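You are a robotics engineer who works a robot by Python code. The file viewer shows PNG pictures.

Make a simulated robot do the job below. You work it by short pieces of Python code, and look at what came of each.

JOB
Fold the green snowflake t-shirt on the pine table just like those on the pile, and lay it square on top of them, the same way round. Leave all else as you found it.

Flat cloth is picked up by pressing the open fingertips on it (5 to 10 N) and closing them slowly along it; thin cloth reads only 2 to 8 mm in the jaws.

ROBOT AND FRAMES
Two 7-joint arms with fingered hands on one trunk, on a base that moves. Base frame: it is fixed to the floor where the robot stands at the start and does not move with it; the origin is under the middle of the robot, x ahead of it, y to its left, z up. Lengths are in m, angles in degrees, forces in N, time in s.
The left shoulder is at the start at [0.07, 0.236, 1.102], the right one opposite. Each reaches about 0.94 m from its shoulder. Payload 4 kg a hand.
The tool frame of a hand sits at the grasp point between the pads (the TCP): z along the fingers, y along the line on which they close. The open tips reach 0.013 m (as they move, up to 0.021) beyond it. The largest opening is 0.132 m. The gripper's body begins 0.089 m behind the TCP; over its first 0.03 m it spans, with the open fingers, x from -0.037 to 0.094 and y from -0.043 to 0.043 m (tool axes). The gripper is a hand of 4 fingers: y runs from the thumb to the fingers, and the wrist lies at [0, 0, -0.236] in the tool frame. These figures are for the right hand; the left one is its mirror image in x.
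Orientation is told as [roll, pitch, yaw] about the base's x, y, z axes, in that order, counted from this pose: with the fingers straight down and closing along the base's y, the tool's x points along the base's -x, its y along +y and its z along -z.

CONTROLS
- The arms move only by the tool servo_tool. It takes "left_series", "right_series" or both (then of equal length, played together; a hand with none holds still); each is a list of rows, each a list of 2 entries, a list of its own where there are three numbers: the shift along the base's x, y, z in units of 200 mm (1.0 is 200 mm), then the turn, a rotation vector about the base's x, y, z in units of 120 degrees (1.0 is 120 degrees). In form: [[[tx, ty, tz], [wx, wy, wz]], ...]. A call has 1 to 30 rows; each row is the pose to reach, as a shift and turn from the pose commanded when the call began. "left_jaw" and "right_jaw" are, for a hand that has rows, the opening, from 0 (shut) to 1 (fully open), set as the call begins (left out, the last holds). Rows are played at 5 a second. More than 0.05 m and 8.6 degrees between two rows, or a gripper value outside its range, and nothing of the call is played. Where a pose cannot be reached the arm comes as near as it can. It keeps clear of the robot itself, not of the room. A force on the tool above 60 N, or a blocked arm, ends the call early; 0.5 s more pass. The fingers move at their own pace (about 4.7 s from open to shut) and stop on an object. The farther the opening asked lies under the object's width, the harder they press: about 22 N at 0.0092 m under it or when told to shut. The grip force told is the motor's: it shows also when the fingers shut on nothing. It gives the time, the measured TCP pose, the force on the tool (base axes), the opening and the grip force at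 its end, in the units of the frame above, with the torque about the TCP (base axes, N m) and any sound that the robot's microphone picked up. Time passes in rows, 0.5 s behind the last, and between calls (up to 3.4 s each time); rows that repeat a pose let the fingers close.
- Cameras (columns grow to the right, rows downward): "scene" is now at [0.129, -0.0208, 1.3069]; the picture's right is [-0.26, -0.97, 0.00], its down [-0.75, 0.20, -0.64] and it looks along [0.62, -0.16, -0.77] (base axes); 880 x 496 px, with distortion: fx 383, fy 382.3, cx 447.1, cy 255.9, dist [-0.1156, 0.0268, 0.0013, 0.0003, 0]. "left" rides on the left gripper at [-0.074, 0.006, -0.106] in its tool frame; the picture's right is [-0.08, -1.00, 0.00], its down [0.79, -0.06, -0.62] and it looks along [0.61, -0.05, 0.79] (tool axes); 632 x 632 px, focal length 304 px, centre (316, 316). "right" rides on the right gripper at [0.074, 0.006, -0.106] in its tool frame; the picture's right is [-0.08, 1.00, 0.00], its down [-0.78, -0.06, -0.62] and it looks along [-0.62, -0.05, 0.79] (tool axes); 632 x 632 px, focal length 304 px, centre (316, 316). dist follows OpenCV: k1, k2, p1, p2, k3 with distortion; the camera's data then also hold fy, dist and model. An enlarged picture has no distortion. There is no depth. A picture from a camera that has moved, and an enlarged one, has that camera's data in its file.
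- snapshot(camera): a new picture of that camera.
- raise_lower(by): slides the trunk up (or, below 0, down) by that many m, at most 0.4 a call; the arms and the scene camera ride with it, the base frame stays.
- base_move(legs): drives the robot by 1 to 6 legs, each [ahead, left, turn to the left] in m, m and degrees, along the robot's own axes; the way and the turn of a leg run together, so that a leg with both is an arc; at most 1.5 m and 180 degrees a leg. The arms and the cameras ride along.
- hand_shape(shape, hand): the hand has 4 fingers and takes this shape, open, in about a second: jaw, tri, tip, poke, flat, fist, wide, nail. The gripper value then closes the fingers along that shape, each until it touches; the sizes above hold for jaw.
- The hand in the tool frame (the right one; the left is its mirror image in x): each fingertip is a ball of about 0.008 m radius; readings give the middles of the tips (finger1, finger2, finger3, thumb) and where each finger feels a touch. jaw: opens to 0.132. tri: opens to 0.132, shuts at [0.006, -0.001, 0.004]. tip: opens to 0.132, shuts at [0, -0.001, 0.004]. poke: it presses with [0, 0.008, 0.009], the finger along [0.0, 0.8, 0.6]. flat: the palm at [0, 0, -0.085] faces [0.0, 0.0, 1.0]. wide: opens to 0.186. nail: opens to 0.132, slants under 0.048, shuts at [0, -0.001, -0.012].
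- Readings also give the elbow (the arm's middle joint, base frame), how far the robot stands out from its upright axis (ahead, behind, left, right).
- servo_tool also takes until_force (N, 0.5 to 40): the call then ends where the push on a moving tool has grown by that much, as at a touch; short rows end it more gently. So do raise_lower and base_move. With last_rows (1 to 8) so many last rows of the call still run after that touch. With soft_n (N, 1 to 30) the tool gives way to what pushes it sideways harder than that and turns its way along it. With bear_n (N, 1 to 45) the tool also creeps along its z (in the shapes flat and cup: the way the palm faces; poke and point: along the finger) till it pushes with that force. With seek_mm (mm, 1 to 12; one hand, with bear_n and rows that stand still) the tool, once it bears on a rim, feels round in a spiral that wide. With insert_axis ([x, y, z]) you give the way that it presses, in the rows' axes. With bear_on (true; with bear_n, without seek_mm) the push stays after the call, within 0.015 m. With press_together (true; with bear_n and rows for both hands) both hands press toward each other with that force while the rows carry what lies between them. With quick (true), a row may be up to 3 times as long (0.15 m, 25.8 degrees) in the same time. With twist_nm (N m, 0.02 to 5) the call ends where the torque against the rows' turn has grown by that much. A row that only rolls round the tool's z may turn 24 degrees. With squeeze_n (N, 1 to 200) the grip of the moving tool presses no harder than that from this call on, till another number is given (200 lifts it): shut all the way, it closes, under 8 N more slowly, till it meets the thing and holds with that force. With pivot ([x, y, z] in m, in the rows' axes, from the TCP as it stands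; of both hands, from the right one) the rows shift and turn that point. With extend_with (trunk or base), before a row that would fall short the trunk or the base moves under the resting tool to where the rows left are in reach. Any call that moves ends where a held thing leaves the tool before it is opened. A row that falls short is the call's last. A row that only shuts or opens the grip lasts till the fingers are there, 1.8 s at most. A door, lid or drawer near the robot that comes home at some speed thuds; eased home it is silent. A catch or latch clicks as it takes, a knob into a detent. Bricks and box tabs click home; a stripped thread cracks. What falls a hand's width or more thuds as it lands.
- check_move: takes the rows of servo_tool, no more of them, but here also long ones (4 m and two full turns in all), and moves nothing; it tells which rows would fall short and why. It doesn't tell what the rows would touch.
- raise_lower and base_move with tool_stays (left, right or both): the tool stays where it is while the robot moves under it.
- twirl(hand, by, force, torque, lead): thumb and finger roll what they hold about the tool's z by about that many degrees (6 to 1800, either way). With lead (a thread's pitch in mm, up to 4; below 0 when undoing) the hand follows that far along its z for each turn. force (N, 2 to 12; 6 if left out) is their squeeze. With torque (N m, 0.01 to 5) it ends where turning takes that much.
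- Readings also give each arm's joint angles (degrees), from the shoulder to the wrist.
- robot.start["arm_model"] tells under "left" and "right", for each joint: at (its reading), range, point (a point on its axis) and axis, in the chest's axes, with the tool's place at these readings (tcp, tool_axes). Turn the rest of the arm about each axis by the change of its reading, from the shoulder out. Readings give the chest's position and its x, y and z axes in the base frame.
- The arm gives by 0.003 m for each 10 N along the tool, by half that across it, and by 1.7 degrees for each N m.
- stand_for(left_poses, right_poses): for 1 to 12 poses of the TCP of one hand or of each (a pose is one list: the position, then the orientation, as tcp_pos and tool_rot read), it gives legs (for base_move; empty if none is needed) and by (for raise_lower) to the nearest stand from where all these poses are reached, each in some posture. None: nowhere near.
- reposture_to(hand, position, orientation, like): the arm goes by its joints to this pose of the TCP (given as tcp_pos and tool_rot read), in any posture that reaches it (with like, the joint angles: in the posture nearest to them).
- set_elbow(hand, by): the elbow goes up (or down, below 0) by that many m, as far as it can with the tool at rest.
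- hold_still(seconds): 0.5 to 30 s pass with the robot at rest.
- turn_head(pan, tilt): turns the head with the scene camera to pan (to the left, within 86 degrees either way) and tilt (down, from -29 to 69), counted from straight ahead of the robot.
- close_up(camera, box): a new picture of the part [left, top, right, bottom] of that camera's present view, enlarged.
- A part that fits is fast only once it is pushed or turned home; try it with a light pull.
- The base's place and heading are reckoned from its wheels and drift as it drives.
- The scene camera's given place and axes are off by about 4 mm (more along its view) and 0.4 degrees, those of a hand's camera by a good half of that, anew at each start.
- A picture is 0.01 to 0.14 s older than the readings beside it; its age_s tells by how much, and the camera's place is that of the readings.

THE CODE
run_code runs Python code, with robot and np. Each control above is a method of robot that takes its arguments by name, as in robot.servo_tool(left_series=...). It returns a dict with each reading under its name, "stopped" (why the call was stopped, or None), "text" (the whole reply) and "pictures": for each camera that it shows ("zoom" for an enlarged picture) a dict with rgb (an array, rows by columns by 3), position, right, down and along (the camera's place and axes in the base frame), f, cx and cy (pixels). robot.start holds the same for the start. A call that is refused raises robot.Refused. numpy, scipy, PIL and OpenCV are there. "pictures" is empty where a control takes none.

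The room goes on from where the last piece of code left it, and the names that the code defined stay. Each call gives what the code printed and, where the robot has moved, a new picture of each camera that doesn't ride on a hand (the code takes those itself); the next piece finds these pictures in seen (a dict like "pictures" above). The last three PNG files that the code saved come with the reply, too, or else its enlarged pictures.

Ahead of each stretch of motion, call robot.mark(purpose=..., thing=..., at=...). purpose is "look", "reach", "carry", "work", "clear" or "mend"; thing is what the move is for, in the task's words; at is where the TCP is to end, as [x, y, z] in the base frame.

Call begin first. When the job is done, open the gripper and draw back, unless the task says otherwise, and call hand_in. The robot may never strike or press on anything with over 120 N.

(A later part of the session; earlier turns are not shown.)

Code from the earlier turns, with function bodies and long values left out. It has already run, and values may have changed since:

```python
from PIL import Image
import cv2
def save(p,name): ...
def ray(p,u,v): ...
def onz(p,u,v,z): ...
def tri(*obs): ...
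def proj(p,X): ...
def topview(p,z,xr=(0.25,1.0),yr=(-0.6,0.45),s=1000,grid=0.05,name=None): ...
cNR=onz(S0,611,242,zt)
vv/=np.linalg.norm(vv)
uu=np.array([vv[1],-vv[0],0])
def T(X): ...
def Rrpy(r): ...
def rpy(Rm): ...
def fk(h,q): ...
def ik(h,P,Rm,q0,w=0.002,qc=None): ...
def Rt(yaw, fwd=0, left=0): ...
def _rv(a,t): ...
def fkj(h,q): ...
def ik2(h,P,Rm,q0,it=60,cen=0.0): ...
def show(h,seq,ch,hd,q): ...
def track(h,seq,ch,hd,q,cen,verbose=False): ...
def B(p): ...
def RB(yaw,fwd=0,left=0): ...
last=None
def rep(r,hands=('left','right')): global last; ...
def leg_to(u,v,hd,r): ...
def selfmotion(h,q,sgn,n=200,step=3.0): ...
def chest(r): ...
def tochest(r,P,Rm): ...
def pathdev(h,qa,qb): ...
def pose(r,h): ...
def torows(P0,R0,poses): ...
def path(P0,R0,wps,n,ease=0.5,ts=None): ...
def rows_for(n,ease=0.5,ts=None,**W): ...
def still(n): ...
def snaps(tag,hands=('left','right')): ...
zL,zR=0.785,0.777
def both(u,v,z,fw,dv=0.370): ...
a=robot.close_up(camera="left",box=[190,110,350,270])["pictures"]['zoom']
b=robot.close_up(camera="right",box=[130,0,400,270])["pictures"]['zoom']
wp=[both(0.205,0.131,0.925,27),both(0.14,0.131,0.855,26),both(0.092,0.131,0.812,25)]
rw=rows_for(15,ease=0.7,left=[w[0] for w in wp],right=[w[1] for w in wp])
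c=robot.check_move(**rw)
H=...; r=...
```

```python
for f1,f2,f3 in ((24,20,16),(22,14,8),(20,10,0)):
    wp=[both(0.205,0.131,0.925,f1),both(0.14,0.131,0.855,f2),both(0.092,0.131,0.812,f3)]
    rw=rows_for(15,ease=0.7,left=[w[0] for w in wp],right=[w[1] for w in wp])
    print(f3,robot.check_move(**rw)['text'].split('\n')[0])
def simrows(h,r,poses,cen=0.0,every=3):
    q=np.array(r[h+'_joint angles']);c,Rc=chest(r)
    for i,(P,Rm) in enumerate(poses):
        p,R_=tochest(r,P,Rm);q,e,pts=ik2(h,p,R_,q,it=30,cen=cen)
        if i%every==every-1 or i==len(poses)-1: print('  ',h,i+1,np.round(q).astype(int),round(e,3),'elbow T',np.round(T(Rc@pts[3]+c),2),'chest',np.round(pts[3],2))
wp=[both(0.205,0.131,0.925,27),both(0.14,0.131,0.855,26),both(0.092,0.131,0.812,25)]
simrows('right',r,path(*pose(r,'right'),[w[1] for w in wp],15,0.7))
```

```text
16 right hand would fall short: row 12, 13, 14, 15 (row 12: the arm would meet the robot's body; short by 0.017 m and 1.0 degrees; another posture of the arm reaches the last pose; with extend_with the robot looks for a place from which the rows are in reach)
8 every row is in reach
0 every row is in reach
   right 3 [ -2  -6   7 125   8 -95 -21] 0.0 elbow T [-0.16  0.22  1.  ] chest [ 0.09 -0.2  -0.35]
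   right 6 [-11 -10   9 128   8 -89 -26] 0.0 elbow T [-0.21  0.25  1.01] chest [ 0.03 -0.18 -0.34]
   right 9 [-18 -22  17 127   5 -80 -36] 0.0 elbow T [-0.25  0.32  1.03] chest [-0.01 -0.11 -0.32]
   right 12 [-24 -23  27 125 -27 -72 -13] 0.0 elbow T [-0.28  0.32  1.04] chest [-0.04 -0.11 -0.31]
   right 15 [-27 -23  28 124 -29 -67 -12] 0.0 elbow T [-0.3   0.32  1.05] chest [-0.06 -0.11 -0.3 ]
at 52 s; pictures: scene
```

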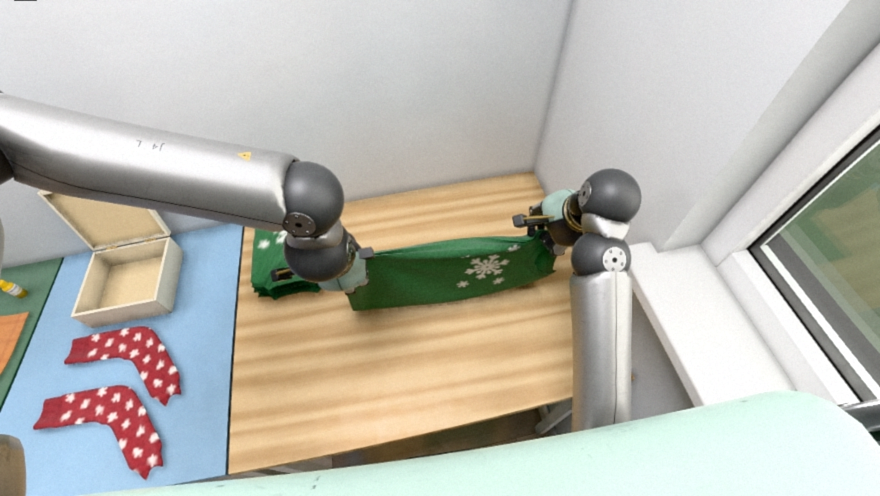

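```python
wl=[both(0.205,0.131,0.925,26)[0],both(0.14,0.131,0.855,24)[0],both(0.092,0.131,0.810,22)[0]]
wr=[both(0.205,0.131,0.925,22)[1],both(0.14,0.131,0.855,14)[1],both(0.092,0.131,0.808,8)[1]]
rw=rows_for(15,ease=0.7,ts=np.array([0,0.38,0.75,1.0]),left=wl,right=wr)
c=robot.check_move(**rw);print(c['text'])
if c['text'].startswith('every row'):
    r=robot.servo_tool(**rw);rep(r);print(r['stands out'])
    H=snaps('h7')
    Zc=robot.close_up(camera="scene",box=[280,200,660,460])["pictures"]['zoom']; save(Zc,'zc.png')
```

```text
every row is in reach
left fingertips at the last pose, as now bent (base frame): [[0.47, 0.098, 0.812], [0.458, 0.072, 0.799], [0.477, 0.053, 0.807], [0.473, 0.075, 0.81]]
right fingertips at the last pose, as now bent (base frame): [[0.554, -0.263, 0.795], [0.569, -0.283, 0.793], [0.564, -0.308, 0.795], [0.549, -0.288, 0.794]]
t 55.5 stopped None base [0.1733, -0.0682, 8.9] chest z 1.3524
  left T [0.0887 0.5005 0.8099] rot [-22.4, 0.0, 103.5] F [0.5, -1.5, 0.5] w 0.0 g 21.7 
     q [73.8, 6.6, -133.6, 120.5, -72.1, -55.6, 35.5] elbow [0.1827 0.6493 1.2349]
  right T [0.095  0.1307 0.7989] rot [7.8, -0.2, -76.7] F [0.0, 2.2, 0.6] w 0.0 g 21.6 
     q [-22.6, -4.8, 7.2, 120.2, 7.2, -89.5, -20.4] elbow [-0.2866  0.2239  1.0211]
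[0.48, 0.29, 0.33, 0.32]
at 55 s; pictures: scene, h7.png, zc.png
```

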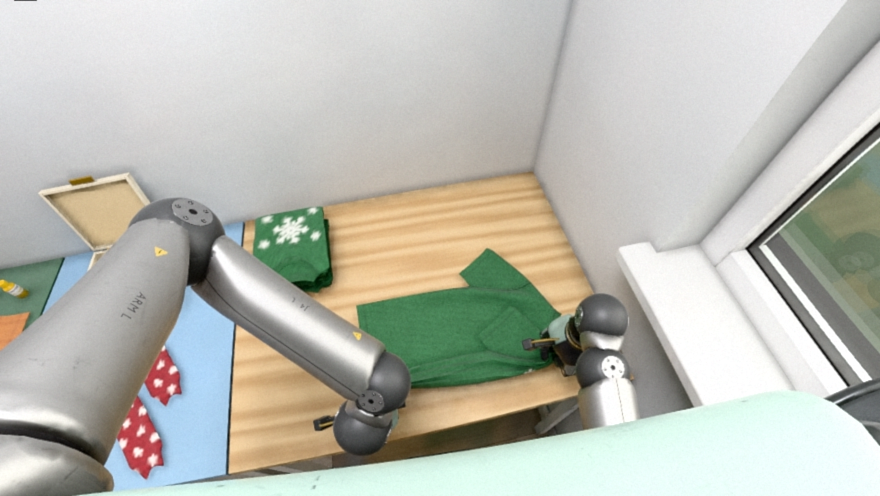

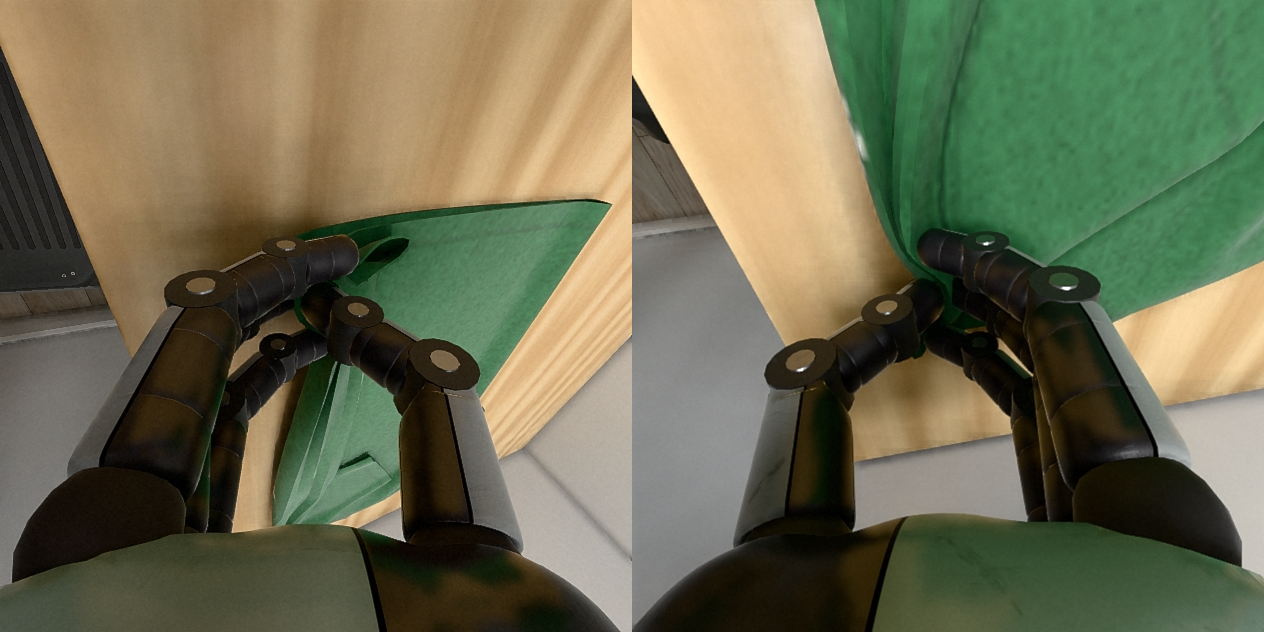

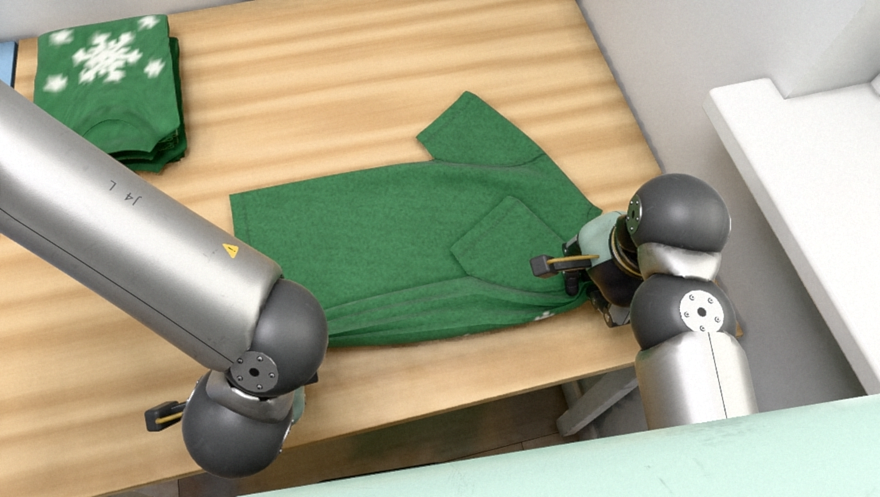

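```python
robot.mark(purpose="clear",thing="green t-shirt, first side fold",at=B((0.09,0.131,0.87)).tolist())
def seq(h,segs):
    # segs: list of (waypoints, n, ease)
    P0,R0=pose(last,h);P,Rm=P0,R0;out=[]
    for wps,n,ease in segs:
        ps=path(P,Rm,wps,n,ease);out+=ps;P,Rm=ps[-1]
    return torows(P0,R0,out)
ls=seq('left',[([(B((0.084,0.5005,0.814)),RB(90,21))],8,0),([(B((0.086,0.5005,0.865)),RB(90,18)),(B((0.17,0.503,0.90)),RB(90,10)),(B((0.32,0.505,0.90)),RB(90,0))],16,0.8)])
rs=seq('right',[([(B((0.089,0.131,0.801)),RB(-90,8))],8,0),([(B((0.092,0.131,0.856)),RB(-90,8)),(B((0.2,0.16,0.89)),RB(-90,8)),(B((0.40,0.21,0.89)),RB(-90,4))],16,0.8)])
c=robot.check_move(left_series=ls,right_series=rs);print(c['text'].split('\n')[0])
if c['text'].startswith('every row'):
    r=robot.servo_tool(left_series=ls,right_series=rs,left_jaw=0.33,right_jaw=0.33);rep(r)
    H=snaps('h8')
    Zc=robot.close_up(camera="scene",box=[330,235,610,415])["pictures"]['zoom']; save(Zc,'zc.png')
    topview(Zc,0.787,xr=(0.40,0.95),yr=(-0.42,0.25),s=1600,name='top.png')
```

```text
every row is in reach
t 61.5 stopped None base [0.1733, -0.0682, 8.9] chest z 1.3514
  left T [0.3203 0.5049 0.8994] rot [0.4, 0.0, 103.6] F [-0.3, 0.2, 0.0] w 0.0438 g 0.0 
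     q [92.3, 19.9, -119.7, 86.5, -61.2, 4.0, -18.2] elbow [0.1973 0.7238 1.349 ]
  right T [0.3997 0.2085 0.8897] rot [4.2, 0.1, -76.2] F [0.1, 0.2, -0.1] w 0.0438 g 0.0 
     q [31.2, -3.1, -7.2, 72.8, 5.7, -99.7, -2.7] elbow [0.0233 0.1958 1.0711]
at 61 s; pictures: scene, h8.png, zc.png, top.png
```

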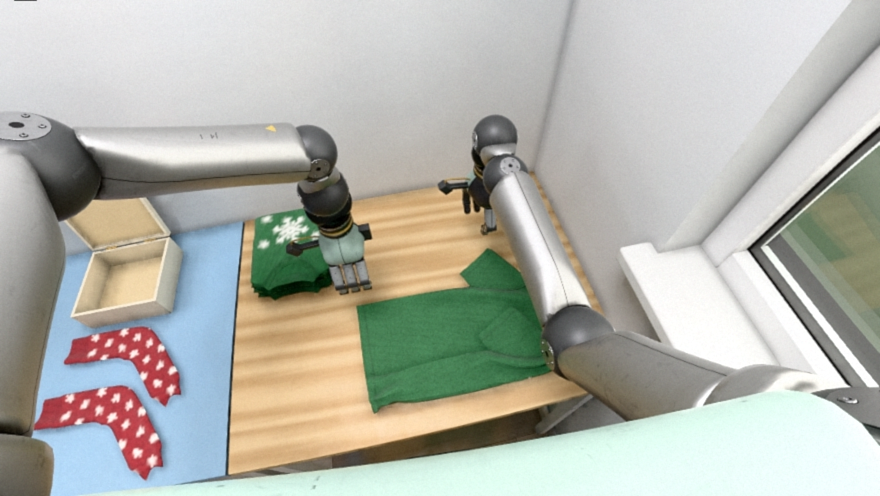

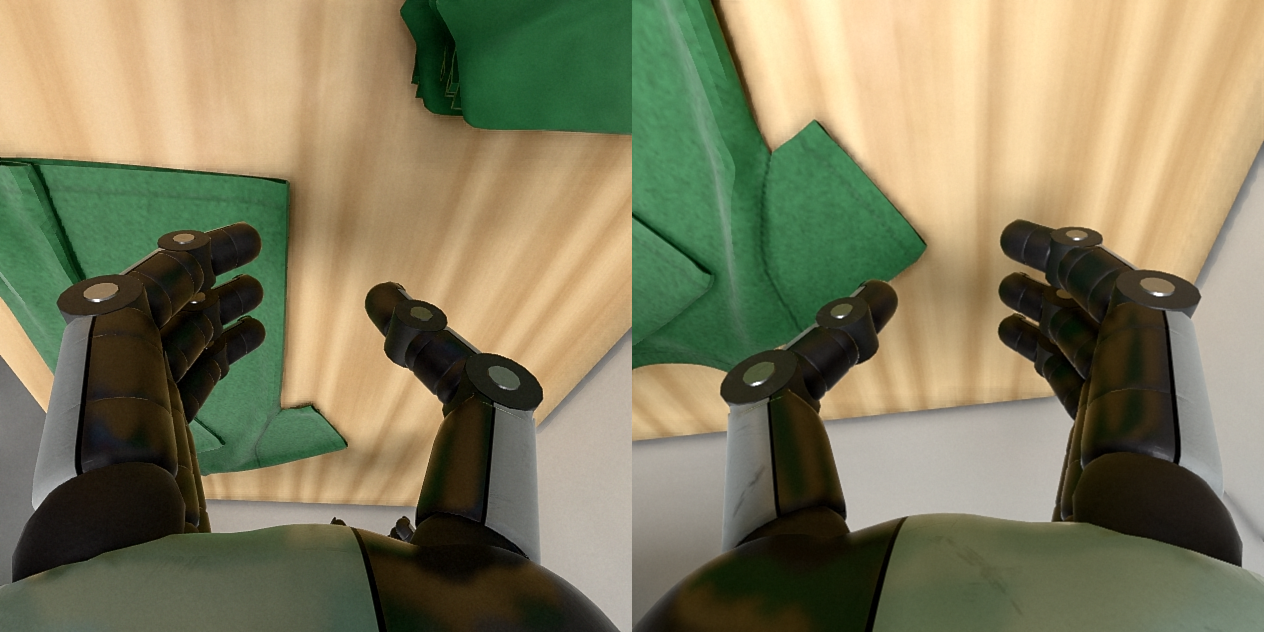

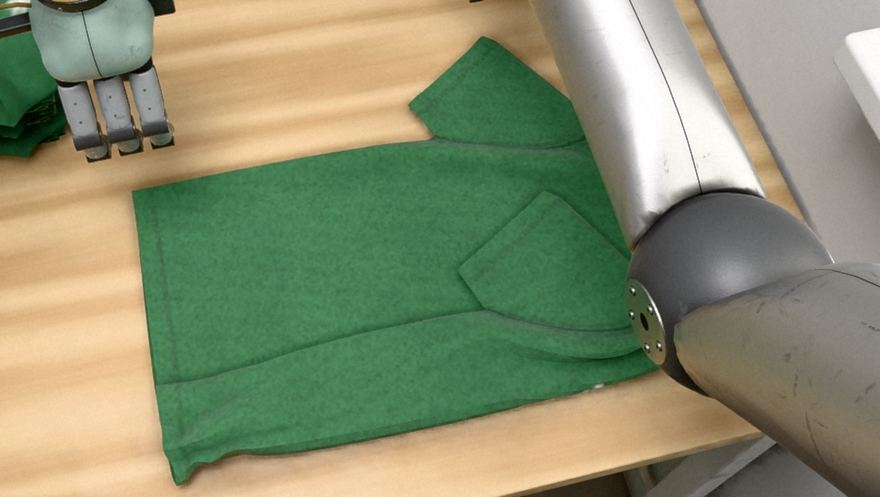

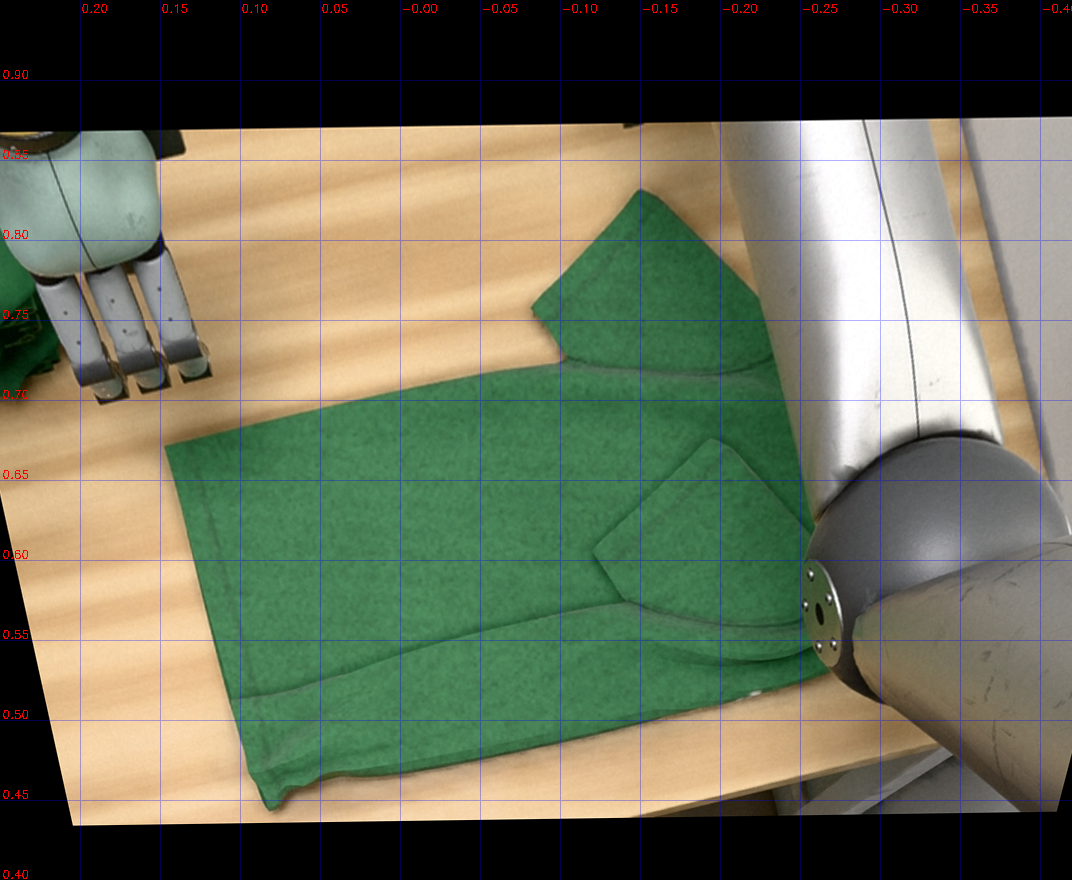

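```python
def tv(p,z,ur=(0.0,0.5),vr=(0.0,0.62),s=1800,grid=0.02,name=None,lab=0.04):
    us=np.arange(ur[1],ur[0],-1/s);vs=np.arange(vr[1],vr[0],-1/s)
    U,V=np.meshgrid(us,vs,indexing='ij')
    X=cNR[0]+U*uu[0]+V*vv[0];Y=cNR[1]+U*uu[1]+V*vv[1]
    a,b=proj(p,np.stack([X,Y,np.full_like(X,z)],-1))
    im=cv2.remap(np.ascontiguousarray(p['rgb']),a.astype(np.float32),b.astype(np.float32),cv2.INTER_CUBIC)
    ov=im.copy()
    gu=np.arange(np.ceil(ur[0]/grid-1e-6),np.floor(ur[1]/grid)+1)*grid;gv=np.arange(np.ceil(vr[0]/grid-1e-6),np.floor(vr[1]/grid)+1)*grid
    for x in gu: rr=int(round((ur[1]-x)*s));cv2.line(ov,(0,rr),(im.shape[1],rr),(255,255,255),1)
    for y in gv: cc=int(round((vr[1]-y)*s));cv2.line(ov,(cc,0),(cc,im.shape[0]),(255,255,255),1)
    im=cv2.addWeighted(ov,0.2,im,0.8,0)
    for x in gu:
        if abs(x/lab-round(x/lab))<1e-3: cv2.putText(im,f"{x:.2f}",(2,int(round((ur[1]-x)*s))+4),0,0.42,(255,0,0),1)
    for y in gv:
        if abs(y/lab-round(y/lab))<1e-3: cv2.putText(im,f"{y:.2f}",(int(round((vr[1]-y)*s))-14,12),0,0.42,(255,0,0),1)
    if name: Image.fromarray(im).save(name)
    return im
tv(Zc,0.785,ur=(0.0,0.44),vr=(0.02,0.60),name='tv1.png')
tv(H['right'],zR+0.003,ur=(0.1,0.46),vr=(0.02,0.40),name='tv2.png')
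print('L hem corner',T(onz(H['left'],289,181,zL+.002)),'flap corner',T(onz(H['left'],40,164,zL+.005)),'armpit',T(onz(H['left'],280,410,zL+.002)),'tip',T(onz(H['left'],348,446,zL+.002)))
print('R tip',T(onz(H['right'],927-632,245,zR+.002)),'cuff',T(onz(H['right'],815-632,120,zR+.002)),'armpit',T(onz(H['right'],771-632,151,zR+.002)),'other tip',T(onz(H['right'],712-632,274,zR+.006)))
```

```text
L hem corner [0.2997 0.523  0.787 ] flap corner [0.1376 0.5212 0.79  ] armpit [0.2949 0.2612 0.787 ] tip [0.3884 0.1866 0.787 ]
R tip [0.3899 0.1835 0.779 ] cuff [0.3335 0.2687 0.779 ] armpit [0.3018 0.2551 0.779 ] other tip [0.2263 0.1792 0.783 ]
at 61 s; pictures: tv1.png, tv2.png
```

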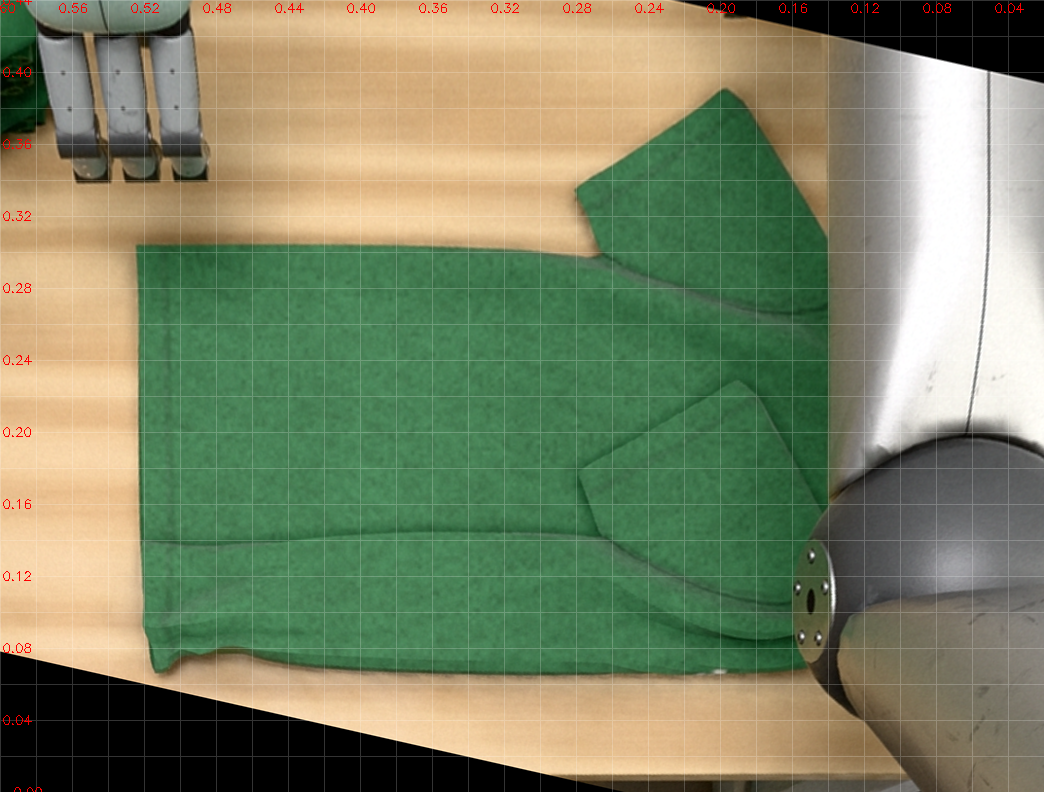

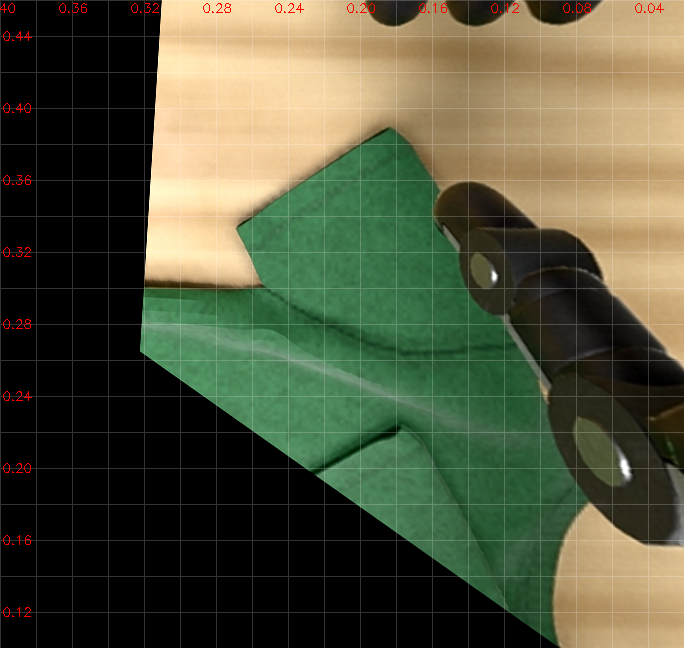

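```python
a=robot.close_up(camera="scene",box=[350,360,450,416])["pictures"]['zoom'];save(a,'a.png')
b=robot.close_up(camera="scene",box=[460,320,570,400])["pictures"]['zoom'];save(b,'b.png')
c1=robot.close_up(camera="left",box=[0,120,300,420])["pictures"]['zoom'];save(c1,'c.png')
```

```text
at 61 s; pictures: a.png, b.png, c.png
```

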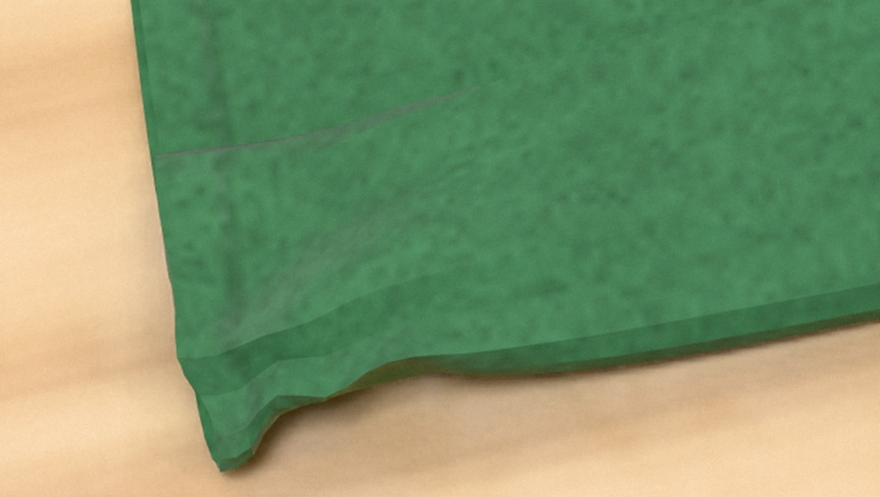

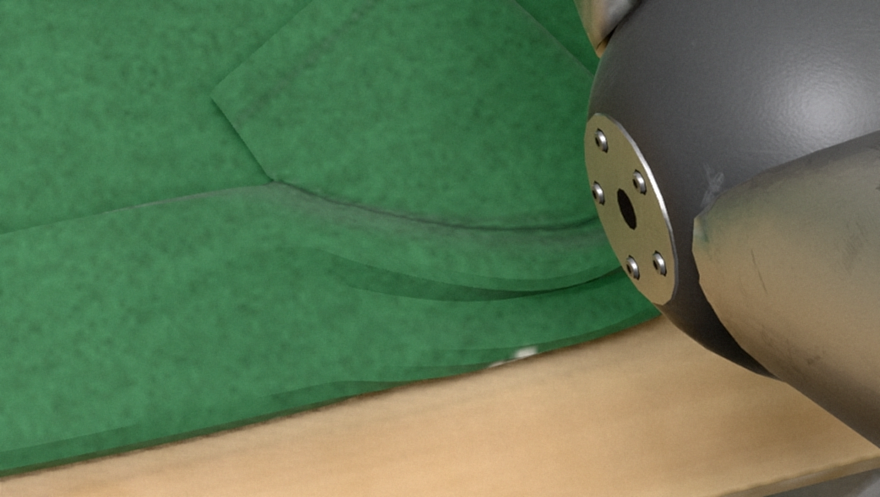

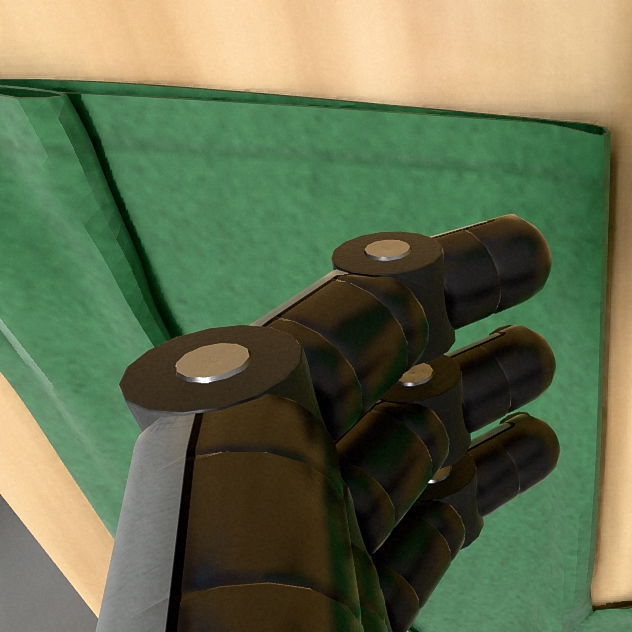

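```python
gL=(0.280,0.491);gR=(0.358,0.193)
rw=rows_for(9,ease=0.8,left=[(B((*gL,0.84)),RB(90,0)),(B((*gL,0.804)),RB(90,0))],right=[(B((*gR,0.83)),RB(-90,0)),(B((*gR,0.797)),RB(-90,0))])
c=robot.check_move(**rw);print(c['text'].split('\n')[0])
if c['text'].startswith('every row'):
    robot.mark(purpose="reach",thing="green t-shirt, far hem corner and far sleeve",at=B((*gR,0.79)).tolist())
    r=robot.servo_tool(**rw,left_jaw=0.245,right_jaw=0.275);rep(r)
    if r['stopped'] is None:
        r=robot.servo_tool(left_series=still(6),right_series=still(6),bear_n=6);rep(r)
    H=snaps('h9')
```

```text
every row is in reach
t 63.7 stopped None base [0.1733, -0.0682, 8.9] chest z 1.3532
  left T [0.2798 0.4903 0.8044] rot [0.1, 0.2, 103.6] F [-0.1, 0.2, 0.2] w 0.0322 g 0.1 
     q [81.8, 16.3, -123.1, 83.1, -53.8, -4.0, -17.3] elbow [0.1948 0.7039 1.2878]
  right T [0.358  0.193  0.7973] rot [-0.3, 0.0, -76.7] F [0.2, 0.1, 0.1] w 0.0382 g 0.1 
     q [25.9, -2.4, -5.4, 66.1, 5.1, -92.2, -3.7] elbow [-0.0041  0.1934  1.0549]
t 65.4 stopped None base [0.1733, -0.0682, 8.9] chest z 1.3534
  left T [0.2803 0.4908 0.7985] rot [0.2, 0.2, 103.5] F [-0.3, 0.7, 8.2] w 0.0318 g 0.0 
     q [81.0, 15.9, -123.3, 81.7, -53.3, -3.6, -18.1] elbow [0.1937 0.7008 1.2829]
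  right T [0.359  0.193  0.7887] rot [-0.1, 0.0, -76.7] F [0.8, -0.1, 5.1] w 0.035 g 3.0 
     q [26.2, -2.5, -5.2, 64.0, 5.0, -90.3, -3.7] elbow [-0.0018  0.1936  1.056 ]
at 66 s; pictures: scene, h9.png
```

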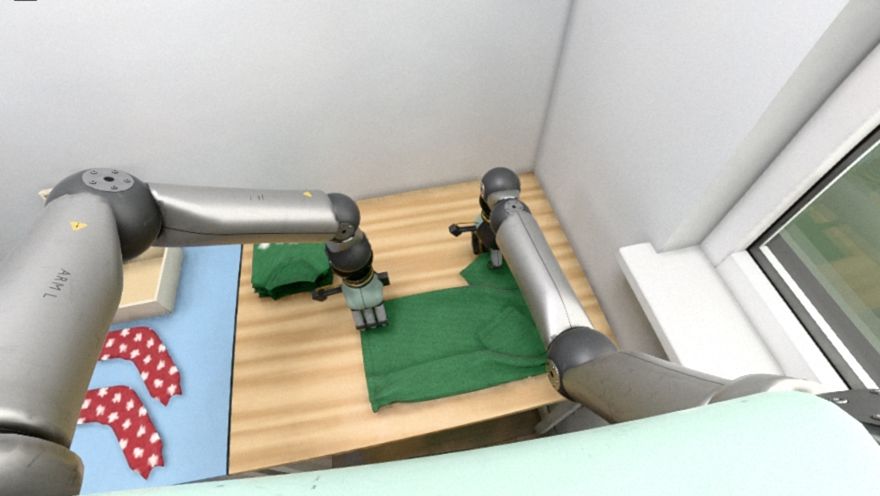

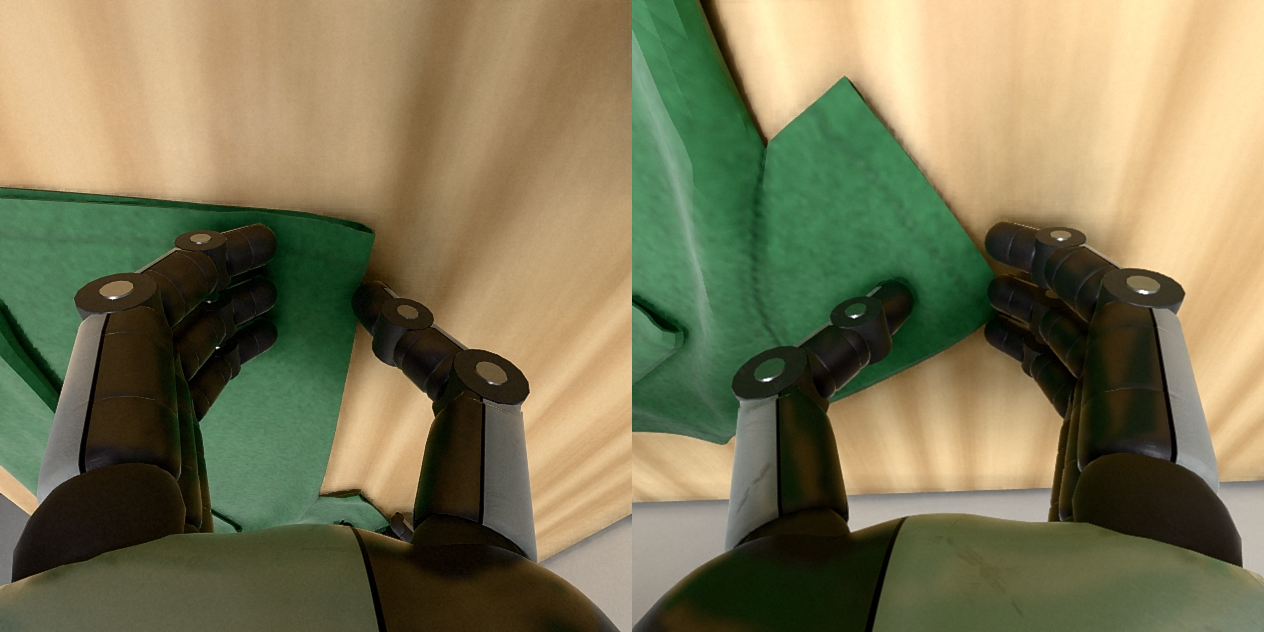

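```python
def shiftrows(d,n,hold):
    d=d[0]*uu+d[1]*vv+np.array([0,0,d[2]])
    return [[(d*min(1,(i+1)/n)/0.2).tolist(),[0,0,0]] for i in range(n+hold)]
robot.mark(purpose="reach",thing="green t-shirt, pinch far hem corner and sleeve",at=B((0.342,0.193,0.789)).tolist())
r=robot.servo_tool(left_series=shiftrows((-0.014,0,0),5,4),right_series=shiftrows((-0.016,0,0),5,4),bear_n=6,left_jaw=0,right_jaw=0);rep(r)
print(r['left_fingertips'],r['right_fingertips'])
H=snaps('h10')
a=robot.close_up(camera="left",box=[220,180,440,400])["pictures"]['zoom']
b=robot.close_up(camera="right",box=[190,180,410,400])["pictures"]['zoom']
Image.fromarray(np.hstack([a['rgb'],b['rgb']])).save('h10z.png')
Zc=robot.close_up(camera="scene",box=[330,235,610,415])["pictures"]['zoom']
tv(Zc,0.785,ur=(0.0,0.44),vr=(0.02,0.60),name='tv1.png');
```

```text
t 67.9 stopped None base [0.1733, -0.0682, 8.9] chest z 1.3533
  left T [0.2657 0.4902 0.7989] rot [0.0, 0.3, 103.5] F [0.9, 0.5, 5.2] w 0.0 g 21.4 
     q [80.9, 16.7, -123.0, 84.9, -53.5, -5.8, -16.3] elbow [0.1928 0.7062 1.2829]
  right T [0.3434 0.1934 0.7885] rot [0.1, 0.0, -76.6] F [0.9, 0.8, 7.9] w 0.0054 g 22.0 
     q [23.1, -2.2, -5.5, 68.7, 5.1, -91.6, -3.8] elbow [-0.0189  0.1925  1.0459]
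[[-0.0234, -0.0018, 0.0017], [-0.0001, 0.0095, 0.0062], [0.0228, -0.003, 0.0018], [0.0001, -0.0093, 0.004]] [[0.023, -0.0005, 0.0005], [-0.0005, 0.0131, 0.004], [-0.0229, 0.0001, 0.0006], [0.0005, -0.0034, -0.0016]]
at 68 s; pictures: scene, h10.png, h10z.png, tv1.png
```

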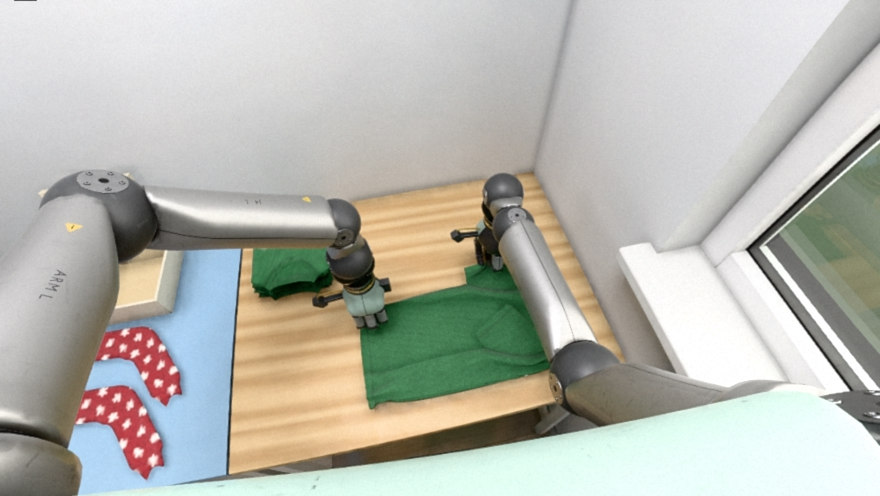

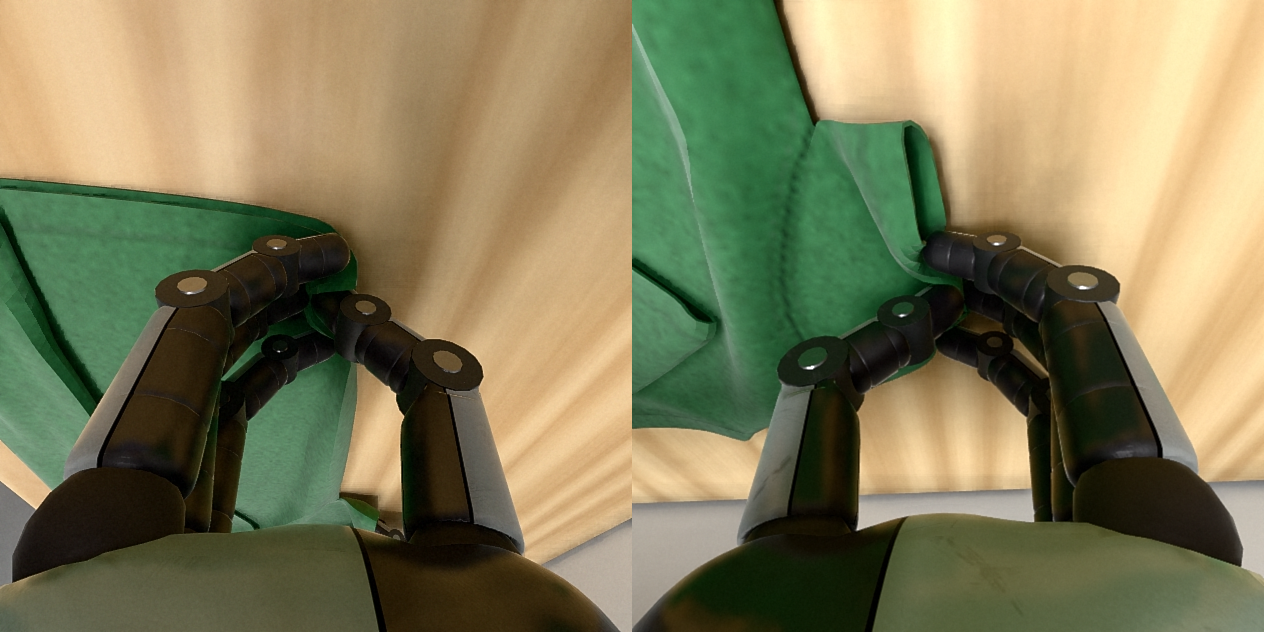

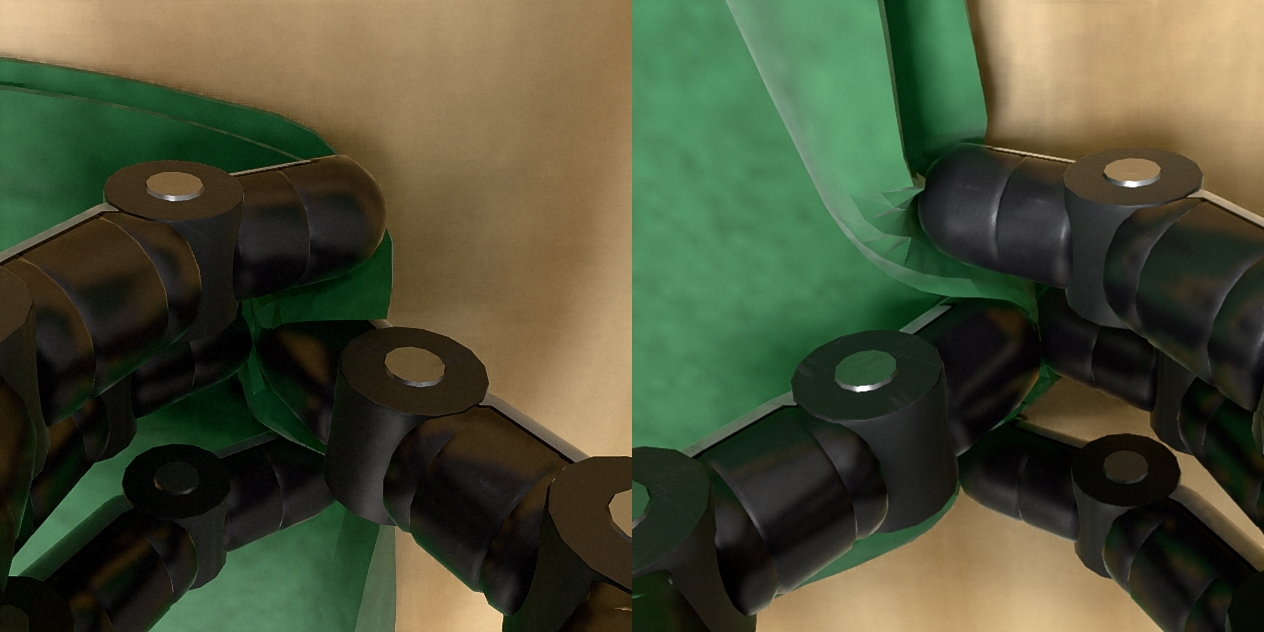

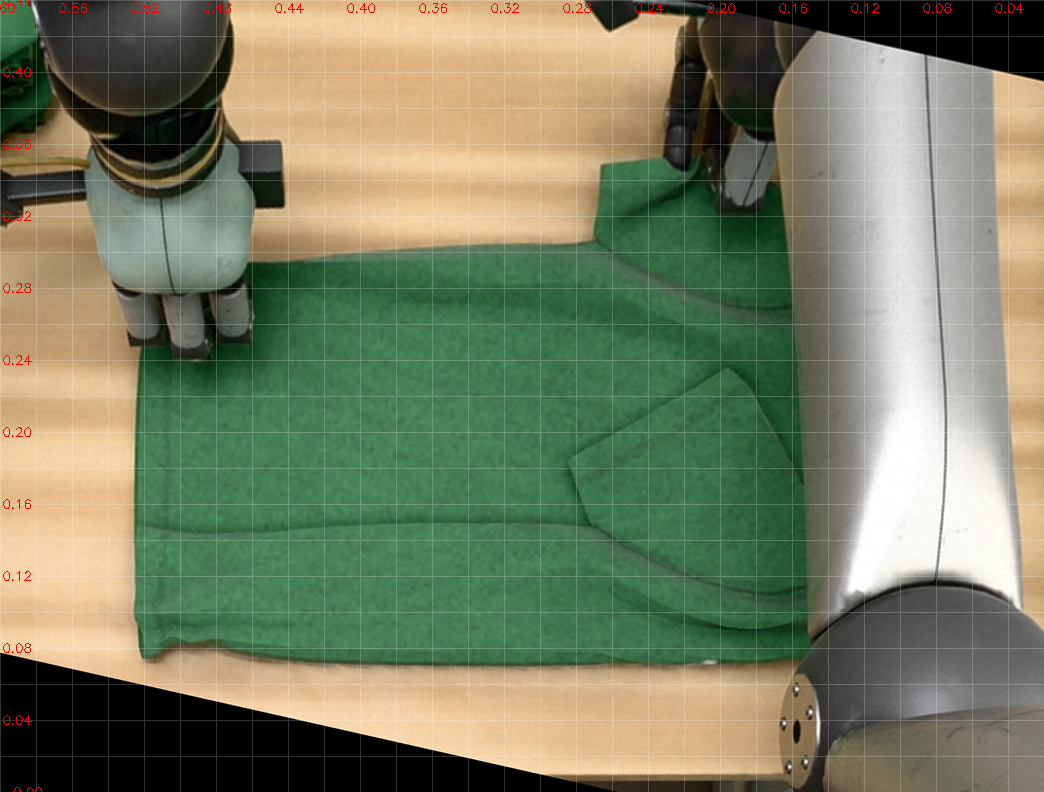

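```python
z0L,z0R=0.799,0.789
wl=[(B((u,0.490,z0L+h)),RB(90,f)) for u,h,f in ((0.260,0.024,2),(0.243,0.040,7),(0.223,0.036,13),(0.211,0.017,16))]
wr=[(B((u,0.1934,z0R+h)),RB(-90,f)) for u,h,f in ((0.314,0.060,2),(0.245,0.088,7),(0.178,0.066,11),(0.140,0.020,13))]
rw=rows_for(22,ease=0.6,ts=np.array([0,0.25,0.5,0.75,1.0]),left=wl,right=wr)
c=robot.check_move(**rw);print(c['text'].split('\n')[0])
if c['text'].startswith('every row'):
    robot.mark(purpose="work",thing="green t-shirt: fold the second side in",at=wr[-1][0].tolist())
    r=robot.servo_tool(**rw);rep(r)
    H=snaps('h11')
    Zc=robot.close_up(camera="scene",box=[330,235,610,415])["pictures"]['zoom']
    tv(Zc,0.785,ur=(0.0,0.44),vr=(0.02,0.60),name='tv1.png');
```

```text
every row is in reach
t 73.1 stopped None base [0.1733, -0.0682, 8.9] chest z 1.353
  left T [0.2111 0.4905 0.8138] rot [-16.2, -0.1, 103.6] F [-0.3, -0.2, 0.7] w 0.0 g 22.2 
     q [80.5, 18.7, -125.6, 106.6, -54.6, -35.4, -0.5] elbow [0.1901 0.7194 1.2789]
  right T [0.138  0.1933 0.8056] rot [12.6, -0.2, -76.3] F [-0.1, 0.5, -0.1] w 0.0 g 21.9 
     q [-20.0, 3.0, -7.2, 118.5, 6.4, -85.6, -3.5] elbow [-0.275  0.183  1.017]
at 73 s; pictures: scene, h11.png, tv1.png
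```

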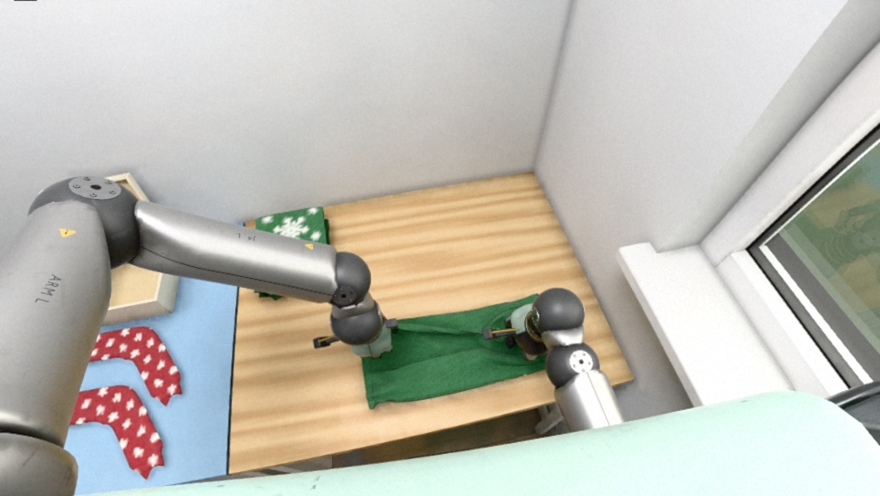

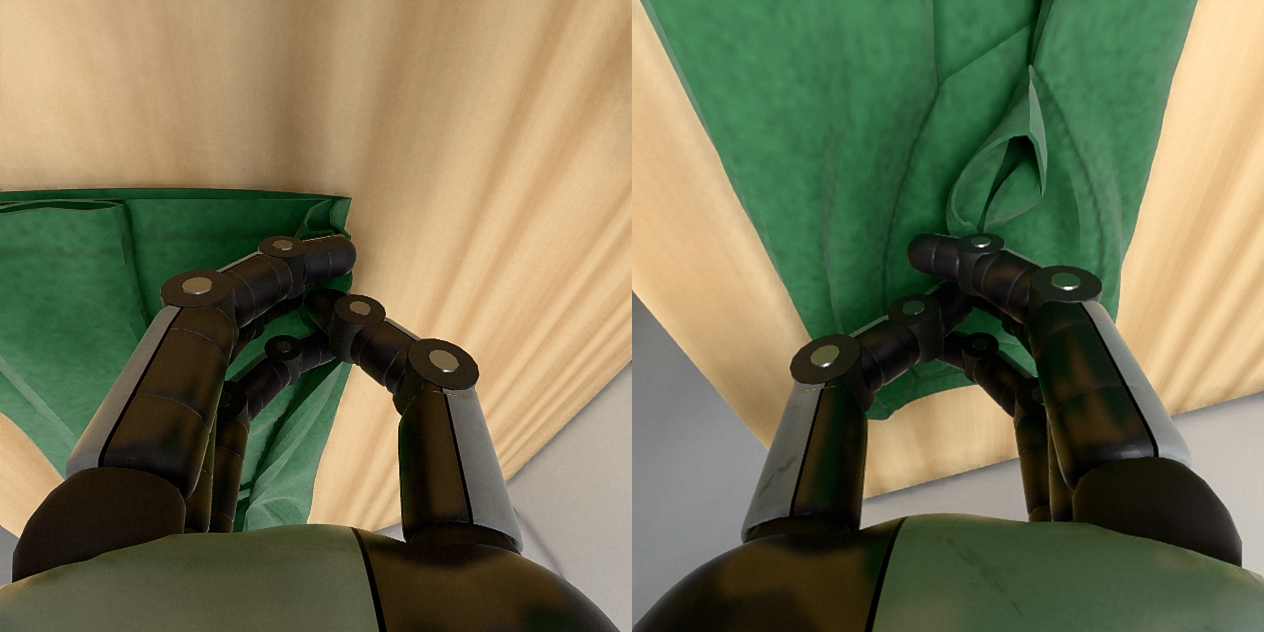

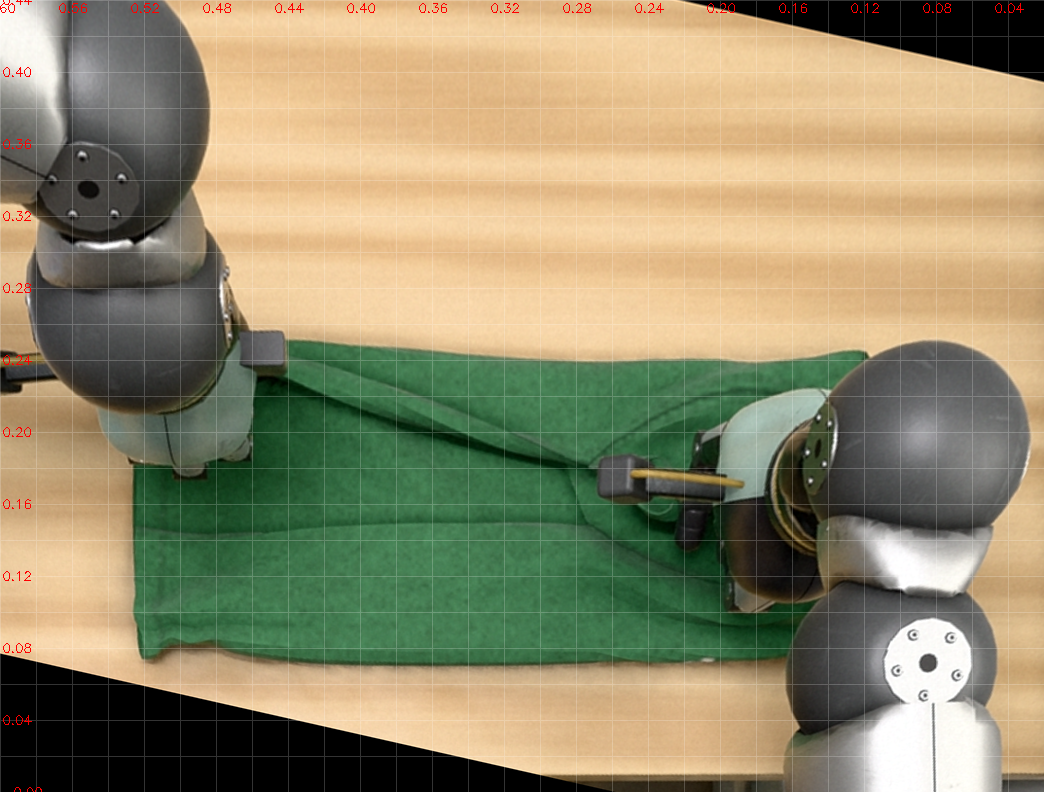

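```python
a=robot.close_up(camera="left",box=[230,170,400,340])["pictures"]['zoom']
b=robot.close_up(camera="right",box=[250,30,520,300])["pictures"]['zoom']
Image.fromarray(np.hstack([a['rgb'],b['rgb']])).save('h11z.png')
print(T(onz(H['left'],350,199,zL+.004)),T(onz(H['left'],123,204,zL+.006)),T(onz(H['left'],322,470,zL+.004)))
print(T(onz(H['right'],1120-632,300,zR+.006)),T(onz(H['right'],1163-632,140,zR+.006)),T(onz(H['right'],718-632,150,zR+.006)),T(onz(H['right'],872-632,418,zR+.003)))
```

```text
[0.2314 0.5248 0.789 ] [0.1438 0.5245 0.791 ] [0.2424 0.2707 0.789 ]
[0.2481 0.1526 0.783 ] [0.2425 0.2391 0.783 ] [0.0692 0.2541 0.783 ] [0.0829 0.09   0.78  ]
at 73 s; pictures: h11z.png
```

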